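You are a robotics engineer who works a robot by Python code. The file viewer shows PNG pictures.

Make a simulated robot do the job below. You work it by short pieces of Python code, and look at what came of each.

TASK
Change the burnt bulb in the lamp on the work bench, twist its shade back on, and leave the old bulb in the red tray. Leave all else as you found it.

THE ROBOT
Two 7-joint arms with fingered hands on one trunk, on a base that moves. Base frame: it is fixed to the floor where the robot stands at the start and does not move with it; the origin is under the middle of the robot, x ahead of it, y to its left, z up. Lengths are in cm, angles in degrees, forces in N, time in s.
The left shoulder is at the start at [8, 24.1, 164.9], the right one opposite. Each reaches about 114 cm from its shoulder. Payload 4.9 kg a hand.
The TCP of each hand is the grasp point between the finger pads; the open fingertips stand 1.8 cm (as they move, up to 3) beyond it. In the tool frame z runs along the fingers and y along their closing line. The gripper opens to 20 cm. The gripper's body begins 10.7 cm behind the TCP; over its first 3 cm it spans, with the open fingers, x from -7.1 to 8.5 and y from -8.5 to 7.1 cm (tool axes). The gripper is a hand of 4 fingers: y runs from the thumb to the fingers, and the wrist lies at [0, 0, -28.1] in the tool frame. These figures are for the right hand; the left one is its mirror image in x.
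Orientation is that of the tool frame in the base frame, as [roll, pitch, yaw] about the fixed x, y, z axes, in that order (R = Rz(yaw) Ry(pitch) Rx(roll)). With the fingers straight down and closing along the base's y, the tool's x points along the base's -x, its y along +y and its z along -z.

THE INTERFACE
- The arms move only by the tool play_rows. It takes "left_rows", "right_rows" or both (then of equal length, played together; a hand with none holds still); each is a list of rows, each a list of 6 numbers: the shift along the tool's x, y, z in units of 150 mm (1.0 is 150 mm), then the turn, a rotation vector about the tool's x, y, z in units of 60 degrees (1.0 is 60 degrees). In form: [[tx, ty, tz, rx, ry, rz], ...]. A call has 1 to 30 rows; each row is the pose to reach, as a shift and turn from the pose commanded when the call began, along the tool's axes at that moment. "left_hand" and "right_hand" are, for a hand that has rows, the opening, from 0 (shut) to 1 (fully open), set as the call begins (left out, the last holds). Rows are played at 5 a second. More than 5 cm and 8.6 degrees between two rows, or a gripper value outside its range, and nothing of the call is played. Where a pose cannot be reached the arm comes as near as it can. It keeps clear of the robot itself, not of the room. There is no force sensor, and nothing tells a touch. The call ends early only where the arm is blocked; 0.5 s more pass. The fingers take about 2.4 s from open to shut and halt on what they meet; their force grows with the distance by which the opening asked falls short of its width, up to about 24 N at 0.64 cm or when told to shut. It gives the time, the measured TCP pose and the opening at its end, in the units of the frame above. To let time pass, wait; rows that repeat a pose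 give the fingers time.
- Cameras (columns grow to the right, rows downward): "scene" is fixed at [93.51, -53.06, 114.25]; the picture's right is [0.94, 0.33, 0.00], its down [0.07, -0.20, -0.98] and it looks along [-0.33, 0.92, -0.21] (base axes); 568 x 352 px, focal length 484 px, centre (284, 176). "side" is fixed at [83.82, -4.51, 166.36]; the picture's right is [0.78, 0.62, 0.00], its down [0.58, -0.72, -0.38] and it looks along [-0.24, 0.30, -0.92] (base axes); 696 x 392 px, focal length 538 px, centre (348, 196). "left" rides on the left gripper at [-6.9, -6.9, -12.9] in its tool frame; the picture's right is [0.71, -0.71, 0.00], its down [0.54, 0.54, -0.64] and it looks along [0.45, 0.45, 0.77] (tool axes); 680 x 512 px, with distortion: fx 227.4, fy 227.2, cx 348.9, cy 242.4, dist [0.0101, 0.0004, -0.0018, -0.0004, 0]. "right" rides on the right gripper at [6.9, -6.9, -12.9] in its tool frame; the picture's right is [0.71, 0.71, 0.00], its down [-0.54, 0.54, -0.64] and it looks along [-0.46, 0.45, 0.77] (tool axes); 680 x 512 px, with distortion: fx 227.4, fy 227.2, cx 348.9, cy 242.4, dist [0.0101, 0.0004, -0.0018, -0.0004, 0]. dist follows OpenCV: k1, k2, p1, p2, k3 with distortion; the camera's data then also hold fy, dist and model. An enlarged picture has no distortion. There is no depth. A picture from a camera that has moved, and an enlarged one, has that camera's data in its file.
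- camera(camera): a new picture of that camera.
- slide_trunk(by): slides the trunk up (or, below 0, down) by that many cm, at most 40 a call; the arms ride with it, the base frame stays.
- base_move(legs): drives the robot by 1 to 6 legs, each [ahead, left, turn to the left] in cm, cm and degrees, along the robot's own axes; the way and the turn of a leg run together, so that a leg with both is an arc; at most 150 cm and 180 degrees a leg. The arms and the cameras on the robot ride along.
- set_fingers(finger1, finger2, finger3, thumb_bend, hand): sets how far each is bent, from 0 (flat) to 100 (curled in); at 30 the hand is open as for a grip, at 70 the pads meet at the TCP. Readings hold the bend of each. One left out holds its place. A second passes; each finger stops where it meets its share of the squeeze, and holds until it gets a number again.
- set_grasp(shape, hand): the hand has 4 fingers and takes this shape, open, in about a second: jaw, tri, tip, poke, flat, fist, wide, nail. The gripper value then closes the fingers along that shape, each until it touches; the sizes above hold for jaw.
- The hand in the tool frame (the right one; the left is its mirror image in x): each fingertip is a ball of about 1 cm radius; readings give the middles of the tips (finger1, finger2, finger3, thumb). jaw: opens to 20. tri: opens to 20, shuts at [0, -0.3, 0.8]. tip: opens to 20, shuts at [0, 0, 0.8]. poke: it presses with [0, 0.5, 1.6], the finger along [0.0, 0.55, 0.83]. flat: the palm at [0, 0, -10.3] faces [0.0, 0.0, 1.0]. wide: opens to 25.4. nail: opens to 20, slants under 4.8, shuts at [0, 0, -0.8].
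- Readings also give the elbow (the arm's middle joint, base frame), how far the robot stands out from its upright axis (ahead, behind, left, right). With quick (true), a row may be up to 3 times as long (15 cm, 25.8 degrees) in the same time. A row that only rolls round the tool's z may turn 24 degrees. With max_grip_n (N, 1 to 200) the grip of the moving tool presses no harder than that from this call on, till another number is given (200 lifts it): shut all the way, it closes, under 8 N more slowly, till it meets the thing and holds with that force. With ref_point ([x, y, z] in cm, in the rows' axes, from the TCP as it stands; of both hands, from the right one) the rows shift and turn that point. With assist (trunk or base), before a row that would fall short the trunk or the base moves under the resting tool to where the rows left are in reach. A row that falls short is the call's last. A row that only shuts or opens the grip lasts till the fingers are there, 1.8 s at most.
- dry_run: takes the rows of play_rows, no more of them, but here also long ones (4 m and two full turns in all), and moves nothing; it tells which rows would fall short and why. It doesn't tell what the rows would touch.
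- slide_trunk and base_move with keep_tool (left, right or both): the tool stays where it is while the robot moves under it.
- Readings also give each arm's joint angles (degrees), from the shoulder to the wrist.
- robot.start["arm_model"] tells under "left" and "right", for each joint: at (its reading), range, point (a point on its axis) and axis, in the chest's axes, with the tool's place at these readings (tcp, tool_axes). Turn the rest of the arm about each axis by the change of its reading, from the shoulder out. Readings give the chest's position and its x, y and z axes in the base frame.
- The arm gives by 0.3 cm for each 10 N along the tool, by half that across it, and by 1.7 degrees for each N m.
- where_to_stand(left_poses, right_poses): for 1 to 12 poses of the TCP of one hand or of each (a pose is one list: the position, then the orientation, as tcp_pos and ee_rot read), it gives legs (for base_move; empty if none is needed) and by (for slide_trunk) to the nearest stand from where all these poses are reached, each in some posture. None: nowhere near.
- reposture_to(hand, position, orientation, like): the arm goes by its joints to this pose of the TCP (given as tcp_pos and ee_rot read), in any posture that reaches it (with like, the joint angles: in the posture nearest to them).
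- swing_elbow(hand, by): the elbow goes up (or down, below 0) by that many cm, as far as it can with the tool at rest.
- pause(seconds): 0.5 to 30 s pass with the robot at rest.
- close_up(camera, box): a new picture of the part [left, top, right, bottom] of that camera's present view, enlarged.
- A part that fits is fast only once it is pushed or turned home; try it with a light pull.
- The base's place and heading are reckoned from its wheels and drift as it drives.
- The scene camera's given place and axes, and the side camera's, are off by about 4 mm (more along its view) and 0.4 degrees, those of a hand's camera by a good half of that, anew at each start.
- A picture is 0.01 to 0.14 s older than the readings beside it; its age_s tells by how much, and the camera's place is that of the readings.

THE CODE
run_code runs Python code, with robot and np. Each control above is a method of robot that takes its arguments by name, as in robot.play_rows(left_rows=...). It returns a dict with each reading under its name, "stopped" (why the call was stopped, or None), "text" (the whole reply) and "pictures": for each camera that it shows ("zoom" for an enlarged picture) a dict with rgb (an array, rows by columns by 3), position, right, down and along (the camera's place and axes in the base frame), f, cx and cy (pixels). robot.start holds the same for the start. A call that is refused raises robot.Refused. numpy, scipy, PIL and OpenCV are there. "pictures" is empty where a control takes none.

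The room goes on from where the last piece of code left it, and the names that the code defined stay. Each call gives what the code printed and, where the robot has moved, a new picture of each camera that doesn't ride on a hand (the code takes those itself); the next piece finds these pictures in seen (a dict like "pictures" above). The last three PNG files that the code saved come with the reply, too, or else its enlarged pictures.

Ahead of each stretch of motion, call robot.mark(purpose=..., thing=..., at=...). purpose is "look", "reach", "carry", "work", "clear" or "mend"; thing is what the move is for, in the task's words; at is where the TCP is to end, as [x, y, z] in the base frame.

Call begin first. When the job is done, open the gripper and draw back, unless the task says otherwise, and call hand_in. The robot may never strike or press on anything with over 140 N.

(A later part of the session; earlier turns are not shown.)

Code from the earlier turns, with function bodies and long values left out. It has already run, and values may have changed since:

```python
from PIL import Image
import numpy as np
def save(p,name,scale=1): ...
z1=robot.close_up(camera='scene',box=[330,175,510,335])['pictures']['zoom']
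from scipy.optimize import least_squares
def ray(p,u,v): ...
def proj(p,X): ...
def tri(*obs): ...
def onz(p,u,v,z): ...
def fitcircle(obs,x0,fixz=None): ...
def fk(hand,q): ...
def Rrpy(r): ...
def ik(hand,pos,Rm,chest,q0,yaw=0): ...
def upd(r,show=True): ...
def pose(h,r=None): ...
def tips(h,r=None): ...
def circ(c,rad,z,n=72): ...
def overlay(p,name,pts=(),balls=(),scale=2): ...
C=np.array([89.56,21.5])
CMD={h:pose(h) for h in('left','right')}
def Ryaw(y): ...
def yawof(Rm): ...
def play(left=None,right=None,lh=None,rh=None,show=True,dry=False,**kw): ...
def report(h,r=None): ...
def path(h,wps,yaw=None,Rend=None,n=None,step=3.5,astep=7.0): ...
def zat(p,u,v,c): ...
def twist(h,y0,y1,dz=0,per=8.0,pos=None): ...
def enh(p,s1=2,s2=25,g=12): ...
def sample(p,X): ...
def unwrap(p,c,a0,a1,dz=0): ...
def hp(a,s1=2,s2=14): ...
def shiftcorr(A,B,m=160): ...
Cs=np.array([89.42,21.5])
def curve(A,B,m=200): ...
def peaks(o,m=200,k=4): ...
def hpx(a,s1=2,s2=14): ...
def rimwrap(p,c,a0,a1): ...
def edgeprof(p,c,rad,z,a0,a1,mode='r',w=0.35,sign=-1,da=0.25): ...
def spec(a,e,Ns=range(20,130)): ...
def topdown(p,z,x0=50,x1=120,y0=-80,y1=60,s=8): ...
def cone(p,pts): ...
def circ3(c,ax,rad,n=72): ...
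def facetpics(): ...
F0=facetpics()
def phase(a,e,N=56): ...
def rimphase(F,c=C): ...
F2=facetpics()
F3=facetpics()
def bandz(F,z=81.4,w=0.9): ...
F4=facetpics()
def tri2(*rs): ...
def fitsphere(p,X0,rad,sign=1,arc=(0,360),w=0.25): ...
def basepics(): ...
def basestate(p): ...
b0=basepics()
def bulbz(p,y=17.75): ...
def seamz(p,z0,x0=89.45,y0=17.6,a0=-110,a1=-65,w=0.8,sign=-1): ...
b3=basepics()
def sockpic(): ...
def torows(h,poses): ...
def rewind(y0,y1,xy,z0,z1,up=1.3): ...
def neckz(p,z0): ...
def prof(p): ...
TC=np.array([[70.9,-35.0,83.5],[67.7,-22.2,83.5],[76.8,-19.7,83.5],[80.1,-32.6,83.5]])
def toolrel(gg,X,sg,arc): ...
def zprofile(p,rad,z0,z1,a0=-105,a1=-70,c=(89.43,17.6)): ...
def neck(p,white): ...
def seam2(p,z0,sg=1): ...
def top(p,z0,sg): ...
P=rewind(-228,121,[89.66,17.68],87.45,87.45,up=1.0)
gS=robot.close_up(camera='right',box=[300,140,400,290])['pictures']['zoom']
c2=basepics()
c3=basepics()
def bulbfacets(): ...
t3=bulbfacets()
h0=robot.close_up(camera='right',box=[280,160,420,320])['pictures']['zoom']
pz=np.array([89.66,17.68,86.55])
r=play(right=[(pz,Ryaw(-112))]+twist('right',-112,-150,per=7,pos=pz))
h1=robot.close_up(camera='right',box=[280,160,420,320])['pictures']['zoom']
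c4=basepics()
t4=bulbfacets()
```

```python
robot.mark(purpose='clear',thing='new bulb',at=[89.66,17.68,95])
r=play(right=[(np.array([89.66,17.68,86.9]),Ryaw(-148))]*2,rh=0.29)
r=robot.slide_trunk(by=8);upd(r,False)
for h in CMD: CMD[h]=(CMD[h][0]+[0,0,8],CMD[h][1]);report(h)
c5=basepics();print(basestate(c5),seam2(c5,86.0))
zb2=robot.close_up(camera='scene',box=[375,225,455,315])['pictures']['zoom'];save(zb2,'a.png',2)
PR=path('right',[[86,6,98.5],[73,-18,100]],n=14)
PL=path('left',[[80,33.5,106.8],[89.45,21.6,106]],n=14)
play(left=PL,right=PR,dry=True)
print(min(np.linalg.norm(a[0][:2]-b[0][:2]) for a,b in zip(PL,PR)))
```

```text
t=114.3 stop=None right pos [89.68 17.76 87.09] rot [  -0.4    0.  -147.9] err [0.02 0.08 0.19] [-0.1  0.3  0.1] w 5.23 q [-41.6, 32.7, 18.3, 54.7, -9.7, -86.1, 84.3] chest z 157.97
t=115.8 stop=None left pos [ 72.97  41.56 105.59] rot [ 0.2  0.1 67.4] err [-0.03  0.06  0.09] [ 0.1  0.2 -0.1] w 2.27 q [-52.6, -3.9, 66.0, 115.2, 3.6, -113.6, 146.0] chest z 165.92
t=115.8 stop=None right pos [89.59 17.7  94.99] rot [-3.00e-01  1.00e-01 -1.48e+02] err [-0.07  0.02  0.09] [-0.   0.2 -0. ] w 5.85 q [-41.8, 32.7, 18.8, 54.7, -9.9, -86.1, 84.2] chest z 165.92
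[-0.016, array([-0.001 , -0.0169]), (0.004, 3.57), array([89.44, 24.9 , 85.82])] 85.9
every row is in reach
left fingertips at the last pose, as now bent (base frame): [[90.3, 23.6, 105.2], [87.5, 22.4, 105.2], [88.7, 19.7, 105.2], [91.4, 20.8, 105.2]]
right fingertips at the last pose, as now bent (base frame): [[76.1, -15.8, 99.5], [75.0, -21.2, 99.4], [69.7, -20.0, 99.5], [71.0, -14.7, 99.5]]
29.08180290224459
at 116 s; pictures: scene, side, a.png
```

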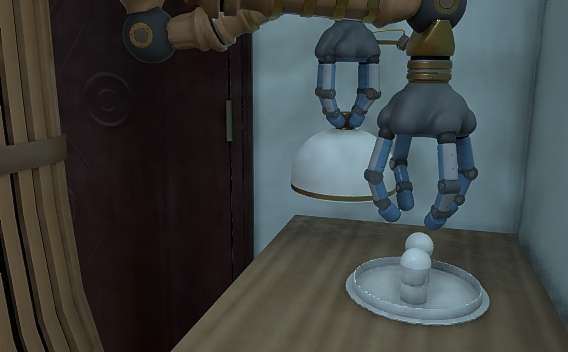

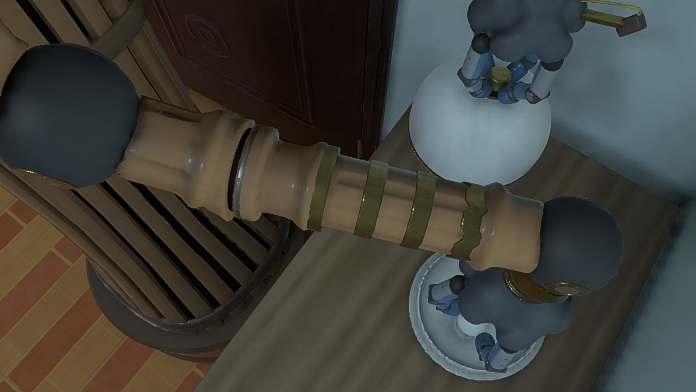

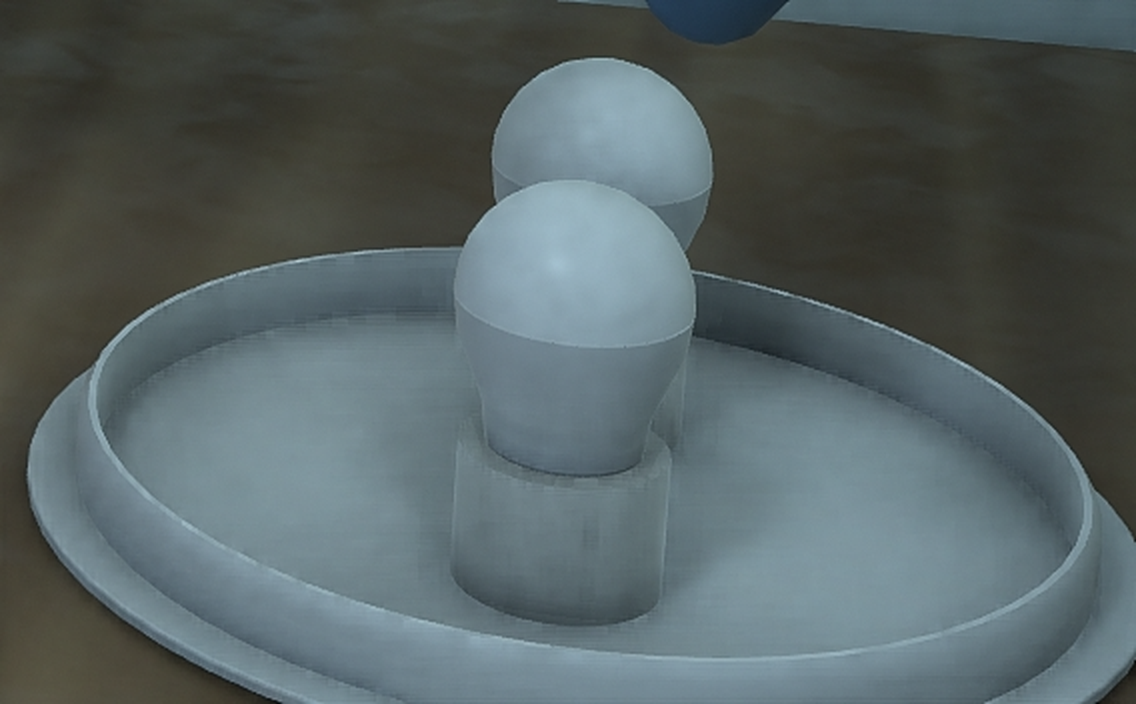

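```python
PL=path('left',[[80,33.3,106.8],[88.6,22.7,106.2],[89.5,21.6,103],[89.5,21.6,97.7]],n=20,step=3)
print([p.round(1) for p,_ in PL])
print(min(np.linalg.norm(a[0][:2]-b[0][:2]) for a,b in zip(PL,PR)))
play(left=PL,right=PR,dry=True)
robot.mark(purpose='carry',thing='lamp shade',at=[89.5,21.6,95.4])
r=play(left=PL,right=PR,rh=1.0)
F5=facetpics()
zB=robot.close_up(camera='scene',box=[330,175,510,335])['pictures']['zoom'];save(zB,'a.png',2)
zS=robot.close_up(camera='side',box=[390,220,580,392])['pictures']['zoom'];save(zS,'b.png',1.7)
Image.fromarray(np.hstack([F4['s1']['rgb'],F5['s1']['rgb']])).save('c.png')
```

```text
[array([ 73.6,  40.8, 105.7]), array([ 74.4,  39.9, 105.9]), array([ 75.3,  38.9, 106.1]), array([ 76.3,  37.7, 106.4]), array([ 77.4,  36.4, 106.6]), array([ 78.6,  35. , 106.7]), array([ 79.8,  33.6, 106.8]), array([ 81.1,  32. , 106.8]), array([ 82.6,  30.2, 106.8]), array([ 84.1,  28.3, 106.7]), array([ 85.5,  26.5, 106.6]), array([ 86.8,  24.9, 106.5]), array([ 87.9,  23.6, 106.4]), array([ 88.7,  22.6, 106.2]), array([ 89.3,  21.9, 104.7]), array([ 89.5,  21.6, 102.8]), array([ 89.5,  21.6, 101.3]), array([89.5, 21.6, 99.9]), array([89.5, 21.6, 98.7]), array([89.5, 21.6, 97.7])]
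29.236374306119068
every row is in reach
left fingertips at the last pose, as now bent (base frame): [[90.3, 23.6, 96.9], [87.5, 22.4, 96.9], [88.7, 19.7, 96.9], [91.4, 20.8, 96.9]]
right fingertips at the last pose, as now bent (base frame): [[76.1, -15.8, 99.5], [75.0, -21.2, 99.4], [69.7, -20.0, 99.5], [71.0, -14.7, 99.5]]
t=121.0 stop=None left pos [89.57 21.57 97.7 ] rot [ 0.2  0.  67.4] err [ 0.07 -0.03  0.  ] [ 0.2  0.1 -0.1] w 2.27 q [-47.4, 23.8, 56.0, 82.2, -19.8, -95.7, 149.5] chest z 165.88
t=121.0 stop=None right pos [ 72.96 -17.87  99.93] rot [  -0.3    0.2 -148. ] err [-0.04  0.13 -0.07] [ 0.1  0.3 -0. ] w 19.92 q [-29.8, -5.6, 26.5, 110.7, 2.6, -105.8, 61.7] chest z 165.88
at 121 s; pictures: scene, side, a.png, b.png, c.png
```

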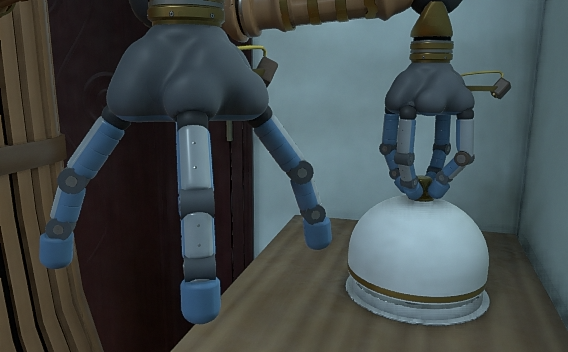

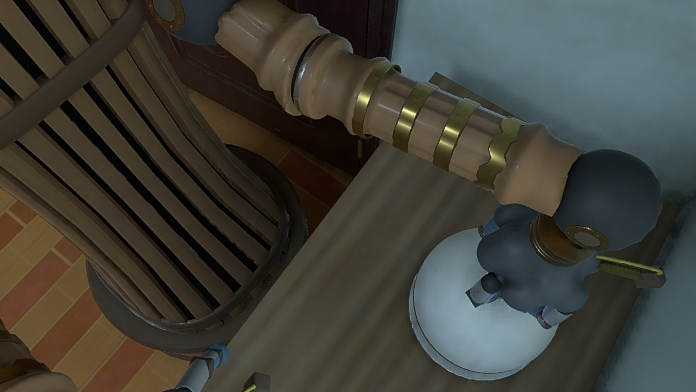

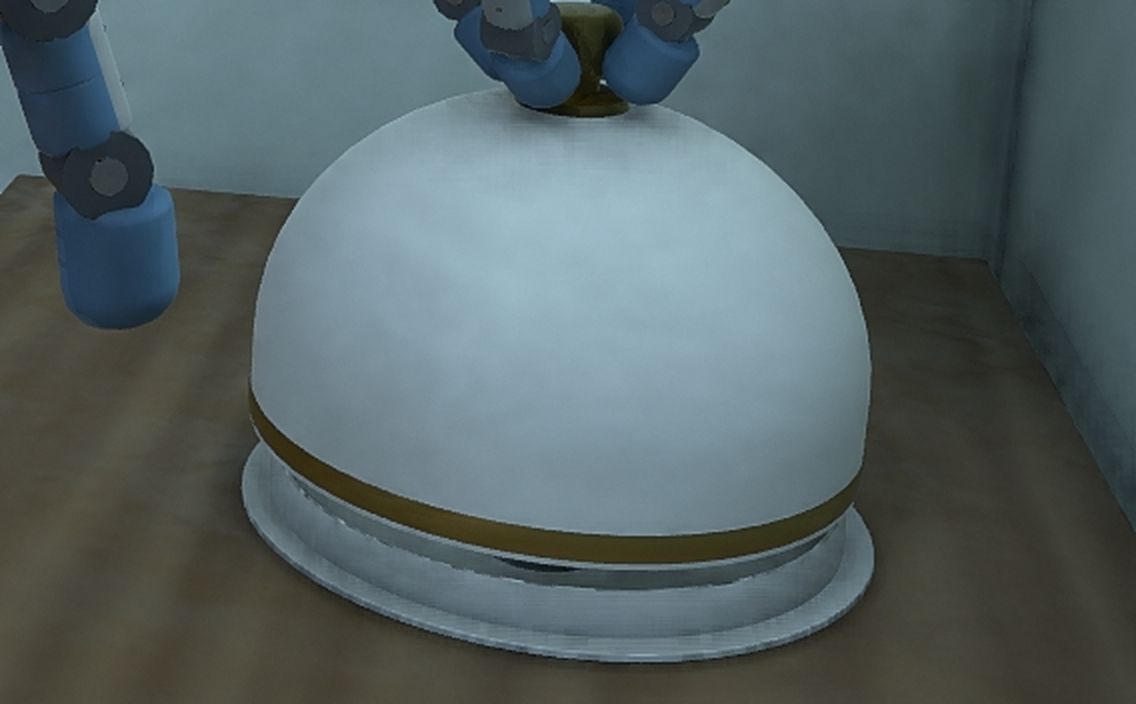

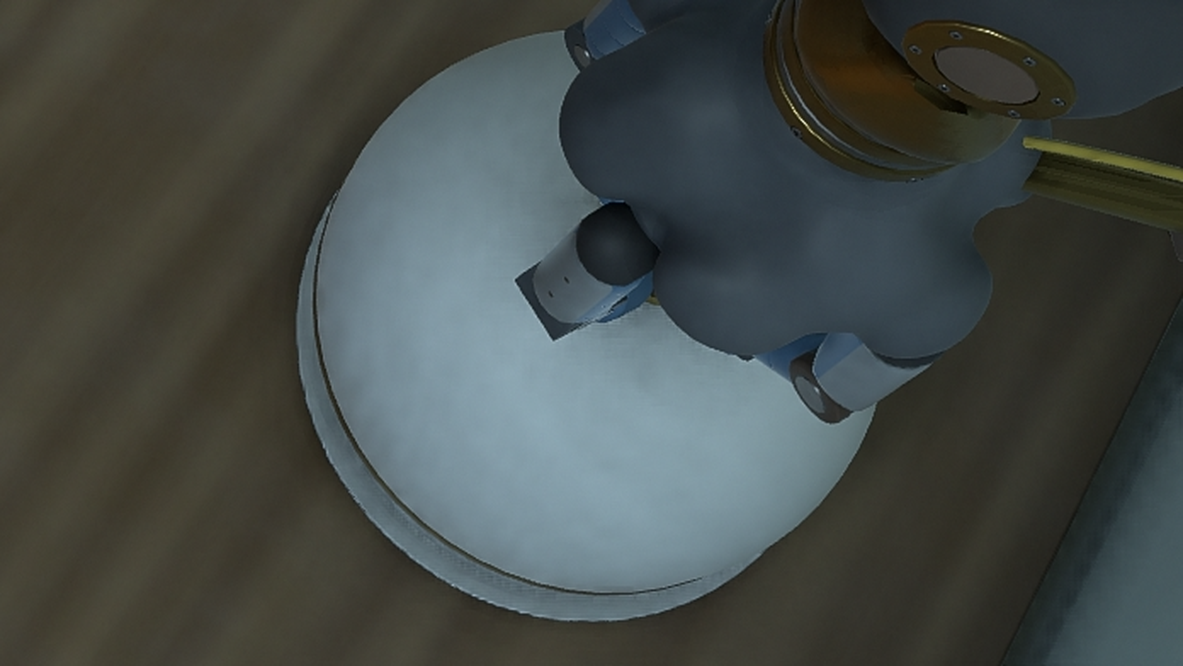

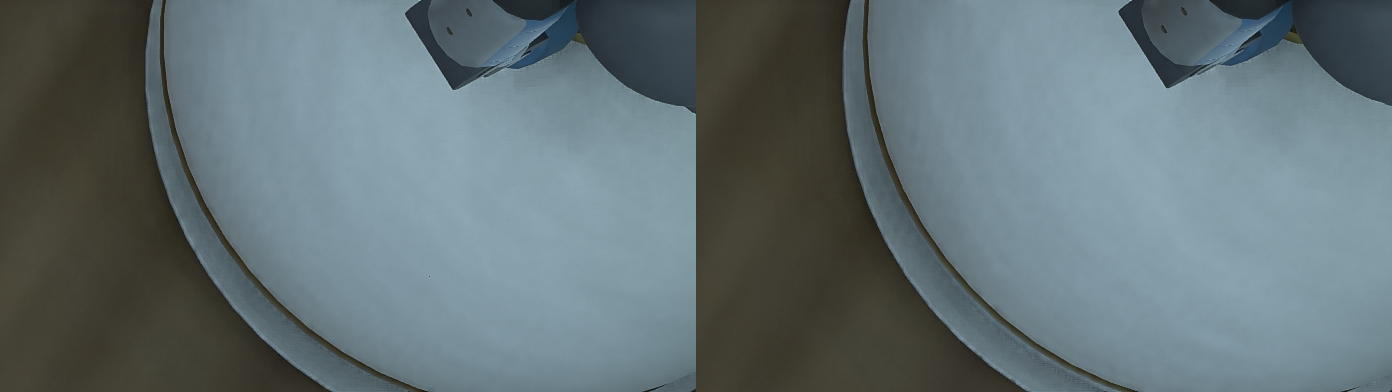

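```python
def edgepts(p,c,rad,z,a0,a1,mode,w,sign):
    a,e=edgeprof(p,c,rad,z,a0,a1,mode,w,sign,da=0.5);a=np.radians(a)
    X=np.stack([c[0]+(rad+(e if mode=='r' else 0))*np.cos(a),c[1]+(rad+(e if mode=='r' else 0))*np.sin(a),z+(e if mode=='z' else 0*e)],1)
    return [(p,X)]
def fitring(obs,q0,rad,tilt=False):
    def res(q):
        n=np.array([q[3],q[4],1.]) if tilt else np.array([0,0,1.]);n=n/np.linalg.norm(n);out=[]
        for p,X in obs:
            o=np.array(p['position']);d=X-o;t=((q[:3]-o)@n)/(d@n);Y=o+d*t[:,None]
            out.append((np.linalg.norm(Y-q[:3],axis=1)-rad)*abs(d@n)/np.linalg.norm(d,axis=1))
        return np.concatenate(out)
    s=least_squares(res,np.r_[q0,0,0] if tilt else q0,loss='soft_l1',f_scale=0.02);return s.x.round(3),round(float(np.median(abs(s.fun))),3)
def baseobs(F): return edgepts(F['s1'],C,11.03,80.0,-152,-92,'r',0.45,-1)+edgepts(F['s2'],C,11.03,80.0,-105,-48,'r',0.45,-1)+edgepts(F['c'],Cs,11.07,79.9,-150,-25,'z',0.45,1)
def bandobs(F,z): return edgepts(F['s1'],C,10.6,z,-150,-92,'r',0.45,-1)+edgepts(F['s2'],C,10.6,z,-105,-60,'r',0.45,-1)+edgepts(F['c'],Cs,10.6,z,-150,-25,'z',0.45,1)
for nm,F,z in(('F0',F0,81.3),('F2',F2,81.5),('F3',F3,81.6),('F4',F4,83.8),('F5',F5,83.9)):
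    print(nm,'base',fitring(baseobs(F),np.r_[C,80],11.05),'band',fitring(bandobs(F,z),np.r_[C,z],10.6),fitring(bandobs(F,z),np.r_[C,z],10.6,True))
overlay(F5['s1'],'b.png',[X for p,X in bandobs(F5,83.9)[:1]],[],1.5)
overlay(F5['c'],'a.png',[X for p,X in bandobs(F5,83.9)[2:]],[],2)
```

```text
F0 base (array([89.691, 21.396, 79.927]), 0.023) band (array([89.657, 21.33 , 81.383]), 0.023) (array([ 8.9718e+01,  2.1321e+01,  8.1336e+01, -1.5000e-02,  5.0000e-03]), 0.009)
F2 base (array([89.69 , 21.393, 79.926]), 0.023) band (array([89.658, 21.324, 81.62 ]), 0.021) (array([ 8.9716e+01,  2.1316e+01,  8.1579e+01, -1.5000e-02,  4.0000e-03]), 0.009)
F3 base (array([89.69 , 21.393, 79.927]), 0.022) band (array([89.597, 21.334, 81.685]), 0.033) (array([ 8.9671e+01,  2.1326e+01,  8.1755e+01, -2.5000e-02, -7.0000e-03]), 0.009)
F4 base (array([89.685, 21.4  , 79.925]), 0.021) band (array([89.296, 21.489, 83.692]), 0.024) (array([ 8.9343e+01,  2.1481e+01,  8.3911e+01, -1.7000e-02, -2.2000e-02]), 0.009)
F5 base (array([89.725, 21.413, 79.924]), 0.023) band (array([89.496, 21.654, 83.869]), 0.008) (array([ 8.9487e+01,  2.1655e+01,  8.3978e+01,  1.0000e-03, -1.1000e-02]), 0.008)
at 121 s; pictures: b.png, a.png
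```

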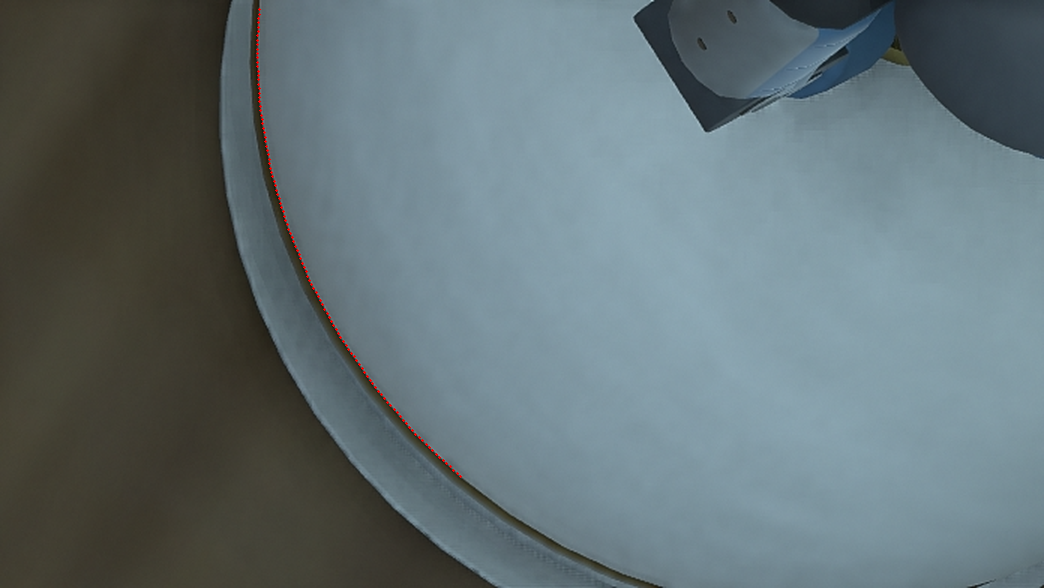

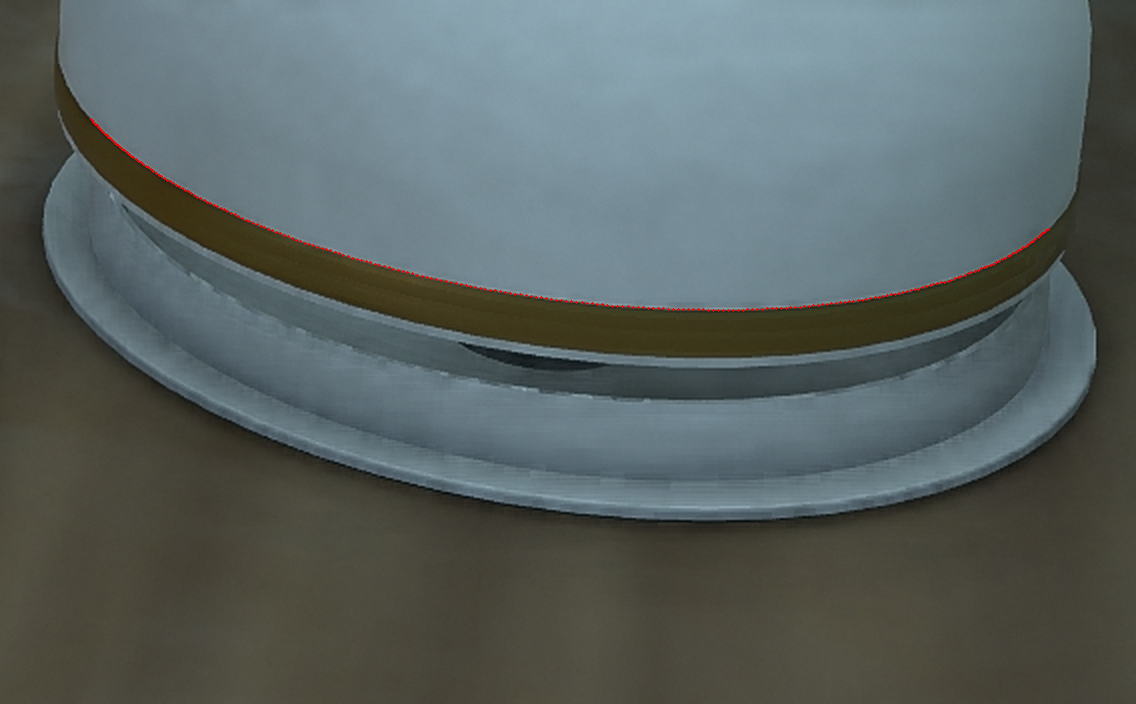

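```python
Rl=CMD['left'][1]
r=play(left=[(np.array(p),Rl) for p in ([89.68,21.35,97.3],[89.7,21.32,96.8],[89.7,21.32,96.3],[89.66,21.38,95.8],[89.6,21.45,95.4],[89.58,21.48,95.1])])
F6=facetpics();print(r['left_fingertips'])
print('base',fitring(baseobs(F6),np.r_[C,80],11.05),'band',fitring(bandobs(F6,81.7),np.r_[C,81.7],10.6),fitring(bandobs(F6,81.7),np.r_[C,81.7],10.6,True));print(rimphase(F6))
Image.fromarray(np.clip(np.vstack([F3['c']['rgb'],F6['c']['rgb']])*1.5,0,255).astype(np.uint8)).resize((1000,1240),Image.LANCZOS).save('a.png')
```

```text
t=122.7 stop=None left pos [89.52 21.45 95.33] rot [ 0.1  0.1 67.4] err [-0.06 -0.03  0.23] [ 0.   0.1 -0.1] w 2.31 q [-46.5, 23.9, 56.0, 78.5, -19.7, -92.3, 150.0] chest z 165.84
[[-2.19, -0.01, 0.83], [-0.02, 2.13, 0.83], [2.07, -0.02, 0.81], [0.03, -2.12, 0.79]]
base (array([89.756, 21.436, 79.926]), 0.023) band (array([89.715, 21.369, 81.681]), 0.024) (array([ 8.9780e+01,  2.1360e+01,  8.1635e+01, -1.5000e-02,  5.0000e-03]), 0.009)
[('s1', -0.03, (0.0075, 1.59)), ('s2', 0.1, (0.0067, 1.45)), ('c rim', -0.0, (0.0039, 3.61)), ('c band', 0.2, (0.0035, 1.27))]
at 123 s; pictures: scene, side, a.png
```

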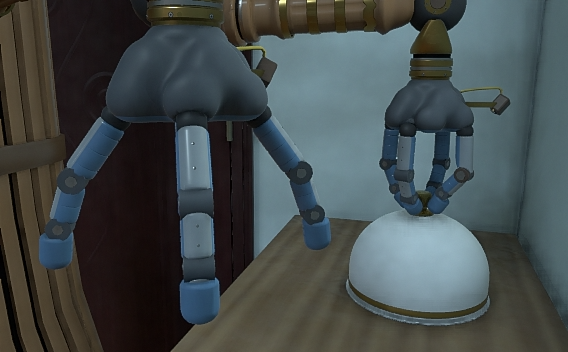

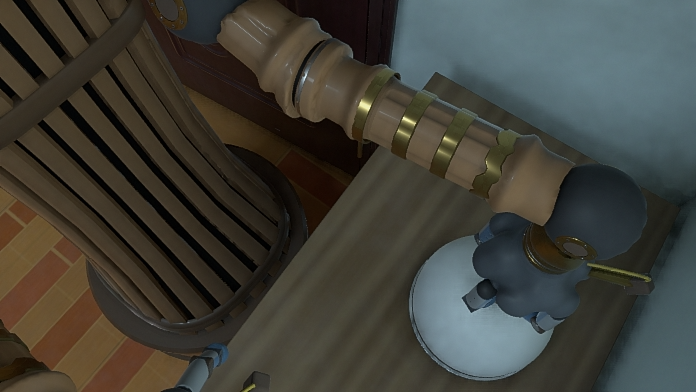

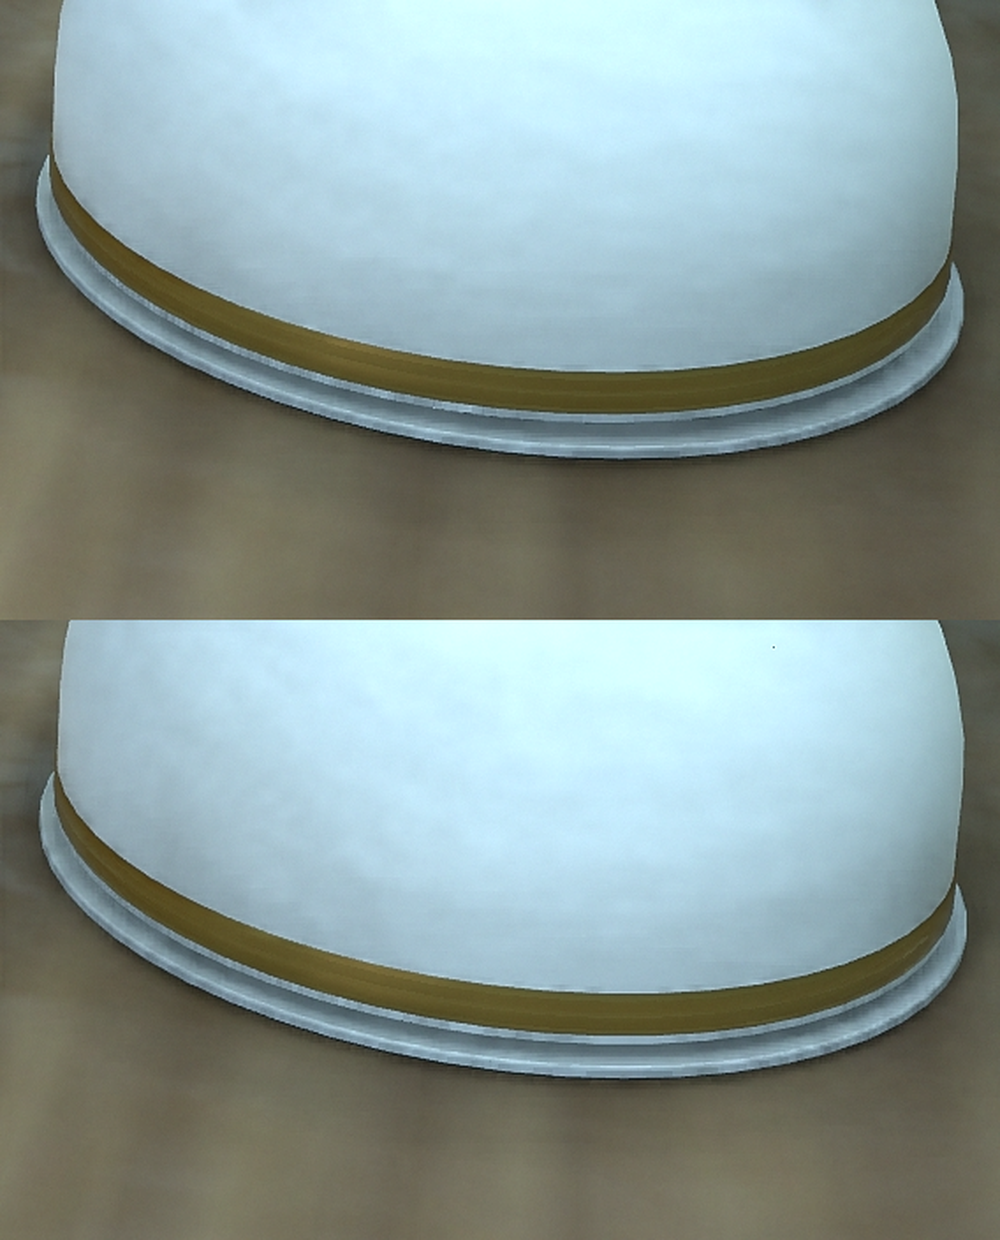

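```python
robot.mark(purpose='work',thing='lamp shade',at=[89.58,21.5,95.0])
r=play(left=twist('left',67.5,-22.5,per=9,pos=[89.58,21.52,94.9],dz=-0.42))
F7=facetpics();print(r['left_fingertips'])
print('base',fitring(baseobs(F7),np.r_[C,80],11.05),'band',fitring(bandobs(F7,81.3),np.r_[C,81.3],10.6),fitring(bandobs(F7,81.3),np.r_[C,81.3],10.6,True));print(rimphase(F7))
Image.fromarray(np.clip(np.vstack([F0['c']['rgb'],F7['c']['rgb']])*1.5,0,255).astype(np.uint8)).resize((1000,1240),Image.LANCZOS).save('a.png')
Image.fromarray(np.hstack([F6['k']['rgb'],F7['k']['rgb']])).save('l.png')
```

```text
Traceback (most recent call last):
  File "code64", line 3, in <module>
    r=play(left=twist('left',67.5,-22.5,per=9,pos=[89.58,21.52,94.9],dz=-0.42))
  File "code8", line 22, in play
    r=robot.play_rows(**a);upd(r,False)
Refused: row 1 steps farther than a row can; nothing moved
at 123 s; pictures: scene, side
```

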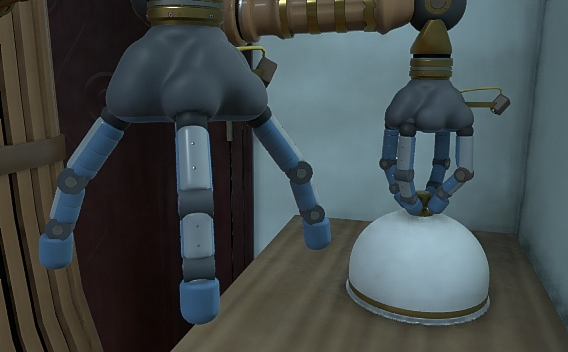

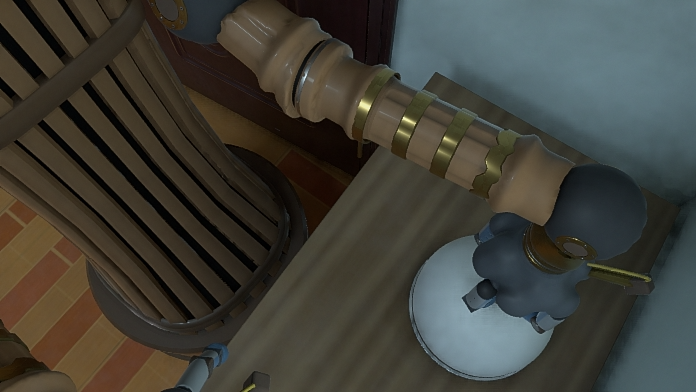

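```python
r=play(left=twist('left',67.5,-22.5,per=8.2,pos=[89.58,21.52,94.9],dz=-0.42))
F7=facetpics();print(r['left_fingertips'])
print('base',fitring(baseobs(F7),np.r_[C,80],11.05),'band',fitring(bandobs(F7,81.3),np.r_[C,81.3],10.6),fitring(bandobs(F7,81.3),np.r_[C,81.3],10.6,True));print(rimphase(F7))
Image.fromarray(np.clip(np.vstack([F0['c']['rgb'],F7['c']['rgb']])*1.5,0,255).astype(np.uint8)).resize((1000,1240),Image.LANCZOS).save('a.png')
Image.fromarray(np.hstack([F6['k']['rgb'],F7['k']['rgb']])).save('l.png')
```

```text
t=125.4 stop=None left pos [89.5  21.52 94.97] rot [  0.    0.1 -22.3] err [-0.08  0.    0.49] [0.  0.1 0.2] w 2.31 q [-36.1, 19.5, 38.9, 78.3, -12.2, -93.4, 66.1] chest z 165.86
[[-2.25, 0.22, 0.7], [0.25, 2.07, 0.89], [2.1, -0.09, 0.79], [0.03, -2.12, 0.79]]
base (array([89.762, 21.433, 79.926]), 0.022) band (array([89.688, 21.374, 81.4  ]), 0.027) (array([ 8.9781e+01,  2.1360e+01,  8.1363e+01, -1.5000e-02,  4.0000e-03]), 0.009)
[('s1', -0.03, (0.0076, 1.66)), ('s2', 0.12, (0.0065, 1.47)), ('c rim', -0.0, (0.0037, 3.73)), ('c band', -0.07, (0.0037, 2.64))]
at 125 s; pictures: scene, side, a.png, l.png
```

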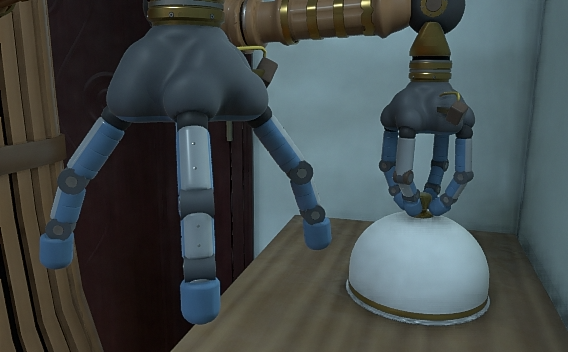

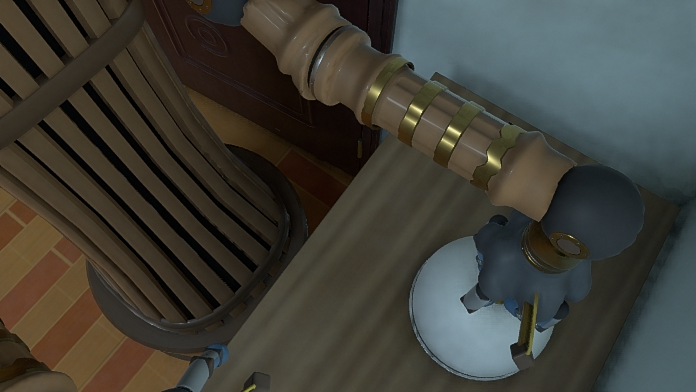

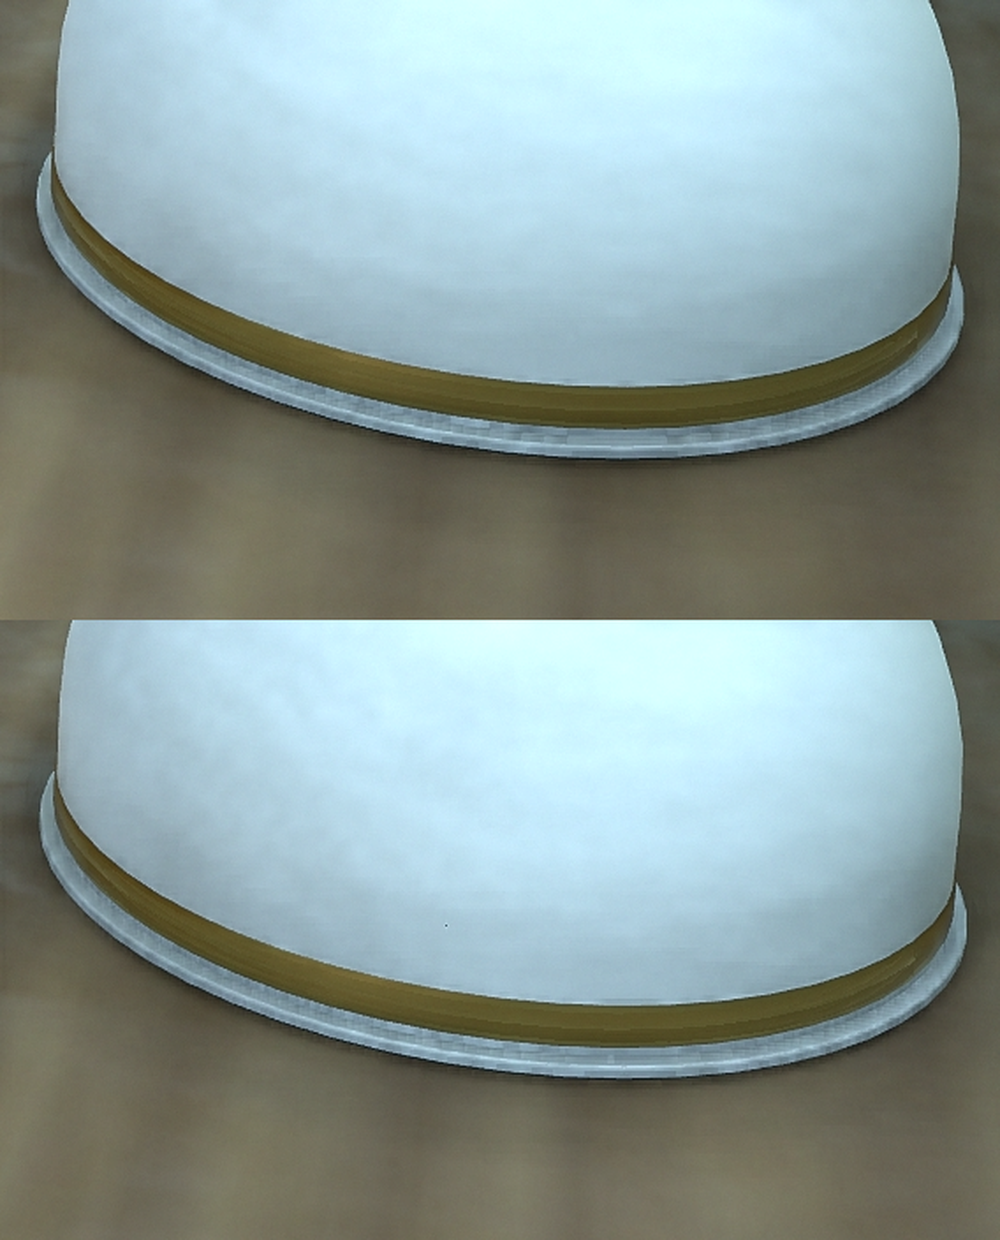

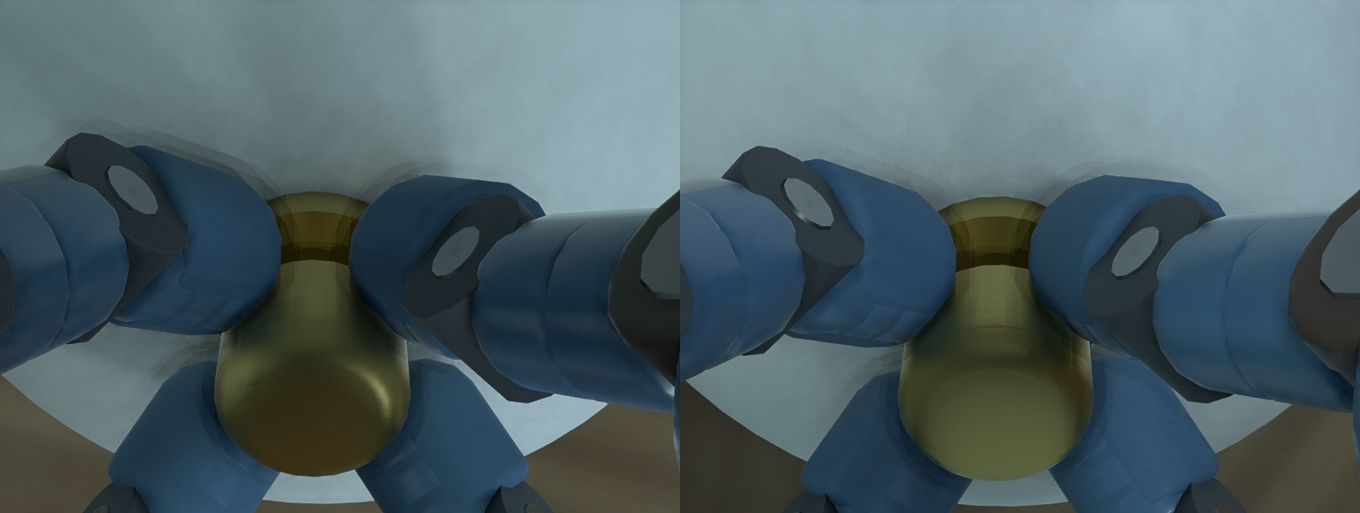

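```python
r=play(left=twist('left',-22.5,-40.5,per=4.5,pos=[89.58,21.52,94.45],dz=-0.03))
F8=facetpics();print(r['left_fingertips'])
print('base',fitring(baseobs(F8),np.r_[C,80],11.05),'band',fitring(bandobs(F8,81.3),np.r_[C,81.3],10.6),fitring(bandobs(F8,81.3),np.r_[C,81.3],10.6,True));print(rimphase(F8))
Image.fromarray(np.hstack([F7['k']['rgb'],F8['k']['rgb']])).save('l.png')
```

```text
t=126.7 stop=None left pos [89.57 21.56 95.09] rot [  0.    0.1 -39.5] err [-0.01  0.04  0.67] [0.1 0.1 1. ] w 2.31 q [-33.7, 19.0, 35.6, 78.0, -11.0, -93.5, 49.7] chest z 165.99
[[-2.02, 0.4, 0.71], [0.5, 2.05, 0.68], [2.1, -0.39, 0.81], [0.03, -2.12, 0.79]]
base (array([89.762, 21.433, 79.926]), 0.022) band (array([89.693, 21.373, 81.372]), 0.028) (array([ 8.9781e+01,  2.1360e+01,  8.1328e+01, -1.5000e-02,  5.0000e-03]), 0.009)
[('s1', -0.03, (0.0077, 1.64)), ('s2', 0.12, (0.0066, 1.43)), ('c rim', -0.0, (0.0036, 3.68)), ('c band', -0.1, (0.0038, 6.37))]
at 127 s; pictures: scene, side, l.png
```

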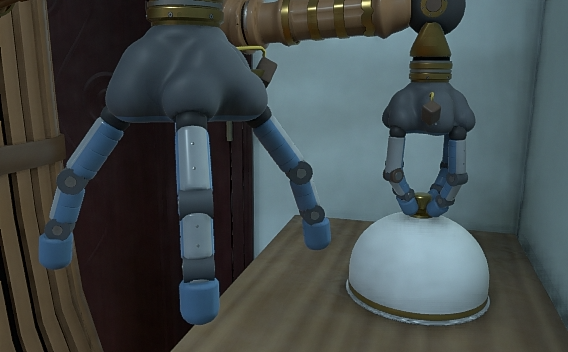

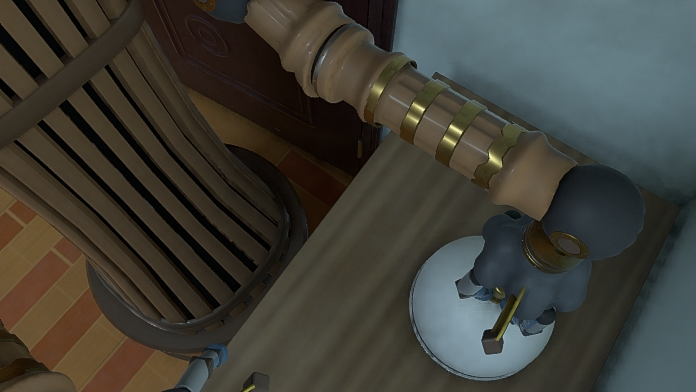

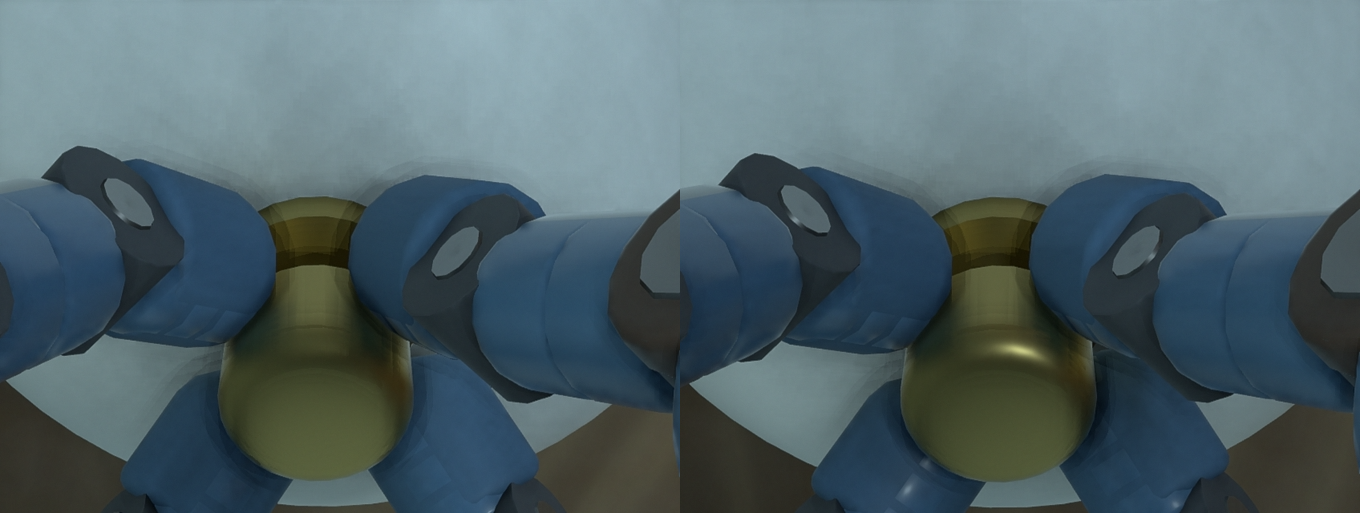

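```python
robot.mark(purpose='clear',thing='lamp shade',at=[77,31,105])
r=play(left=[(np.array([89.58,21.52,94.95]),Ryaw(-38))]*2,lh=0.27)
P=path('left',[[89.3,21.8,99.5],[85,25,103.8],[77,31,105]],n=9)
play(left=P,dry=True)
r=play(left=P,lh=1.0)
F9=facetpics()
print('base',fitring(baseobs(F9),np.r_[C,80],11.05),'band',fitring(bandobs(F9,81.3),np.r_[C,81.3],10.6,True));print(rimphase(F9))
zB=robot.close_up(camera='scene',box=[330,175,510,335])['pictures']['zoom']
Image.fromarray(np.hstack([z1['rgb'],zB['rgb']])).resize((1600,496),Image.LANCZOS).save('a.png')
gF=robot.camera(camera='right')['pictures']['right']
SB=np.array([[96.95,-24.01,80.3],[100.87,-36.2,80.3],[85.0,-28.68,80.3]])
overlay(gF,'r.png',[np.concatenate([np.linspace(TC[i],TC[(i+1)%4],12) for i in range(4)]),np.linspace(SB[0],SB[1],12),np.linspace(SB[0],SB[2],12)],[],1.7)
```

```text
t=128.3 stop=None left pos [89.61 21.48 95.01] rot [  0.1   0.3 -38. ] err [ 0.03 -0.04  0.06] [0.2 0.2 0. ] w 5.36 q [-33.9, 19.0, 35.8, 78.1, -11.0, -93.6, 51.3] chest z 165.79
every row is in reach
left fingertips at the last pose, as now bent (base frame): [[79.9, 28.7, 104.3], [79.3, 33.9, 104.3], [74.1, 33.3, 104.3], [74.7, 28.1, 104.3]]
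t=130.5 stop=None left pos [ 76.8   30.87 105.01] rot [ -0.    0.  -37.9] err [-0.2  -0.13  0.01] [-0.   0.   0.1] w 19.96 q [-34.7, 1.3, 37.1, 111.4, -0.8, -112.4, 49.7] chest z 165.84
base (array([89.763, 21.433, 79.926]), 0.022) band (array([ 8.9780e+01,  2.1360e+01,  8.1333e+01, -1.5000e-02,  4.0000e-03]), 0.009)
[('s1', -0.03, (0.0076, 1.64)), ('s2', 0.12, (0.0067, 1.45)), ('c rim', -0.0, (0.0037, 3.71)), ('c band', -0.1, (0.0034, 0.0))]
at 131 s; pictures: scene, side, a.png, r.png
```

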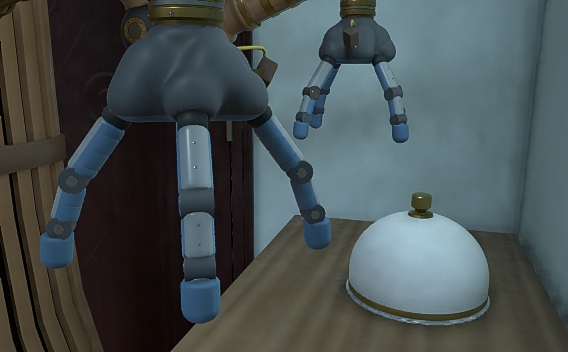

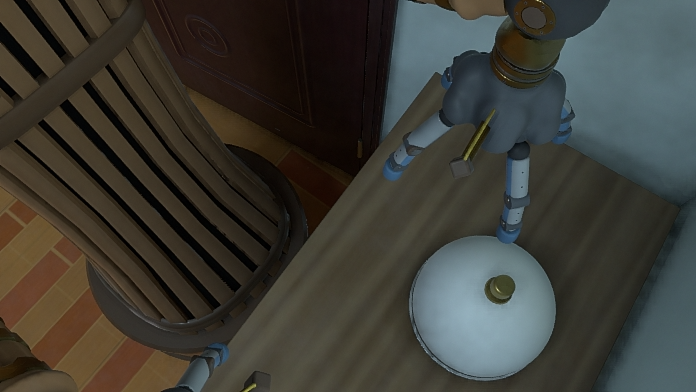

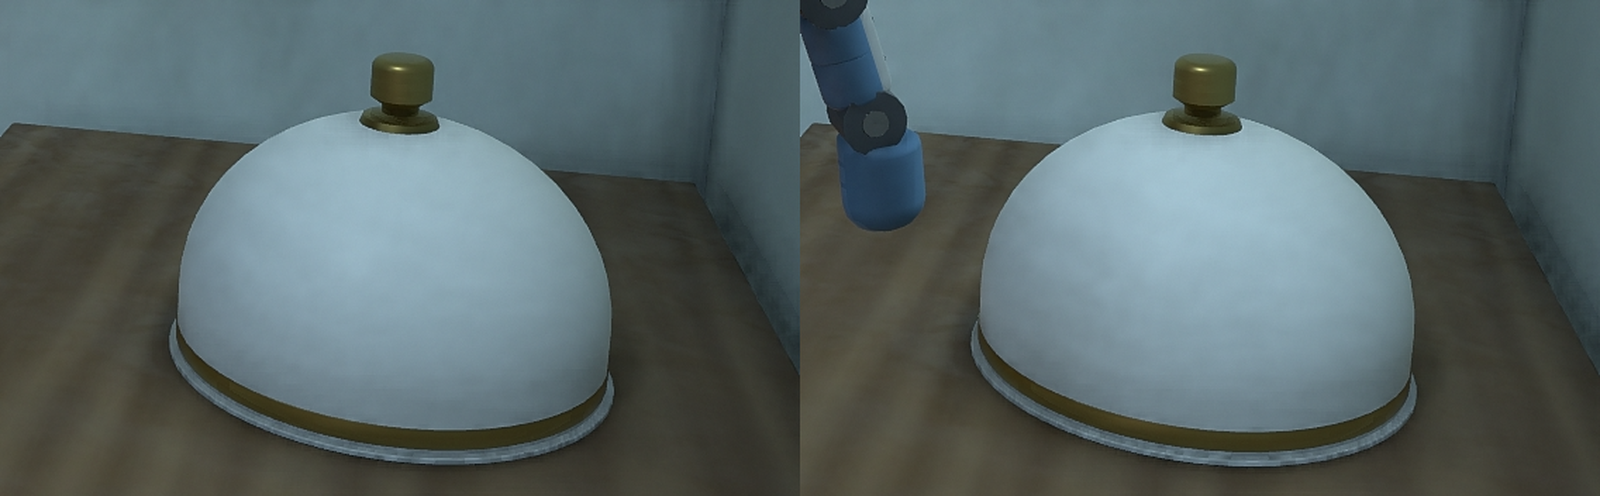

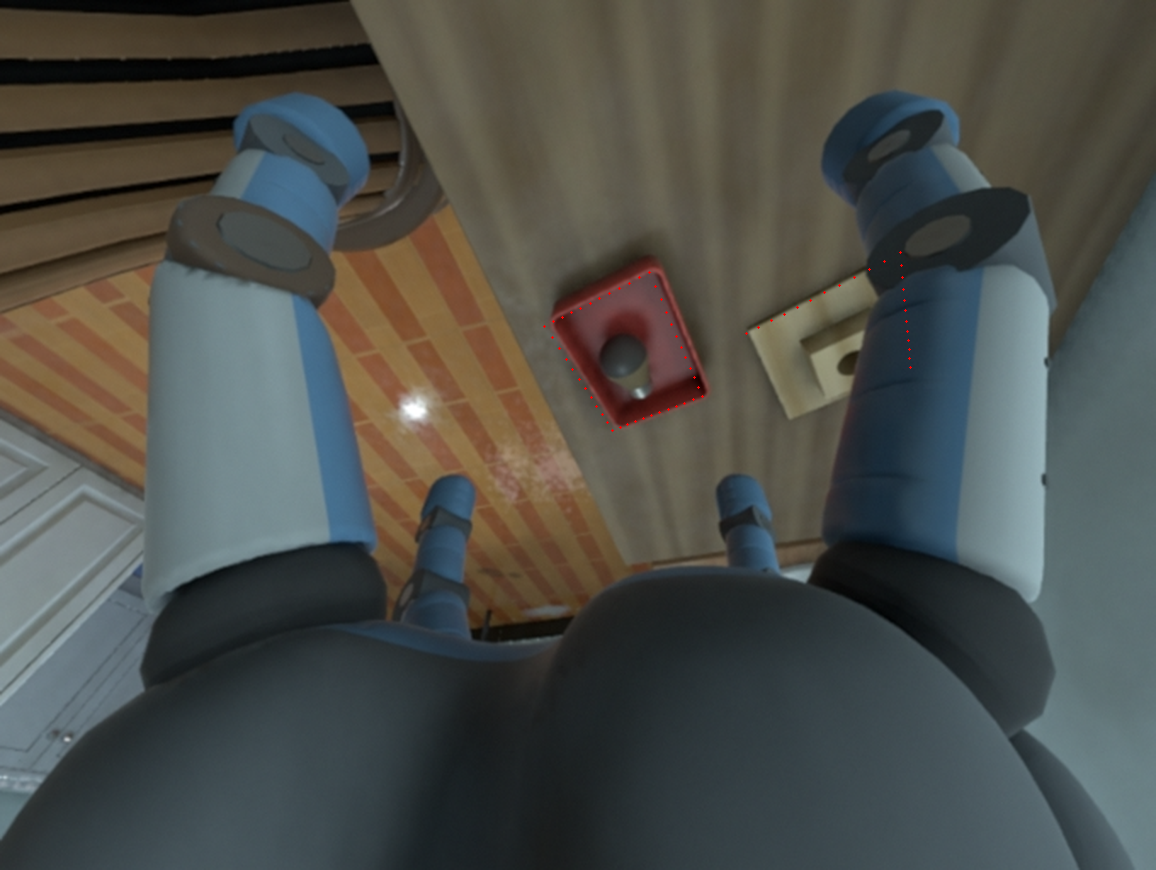

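Request:
hand_in()

```text
Handed in.
```

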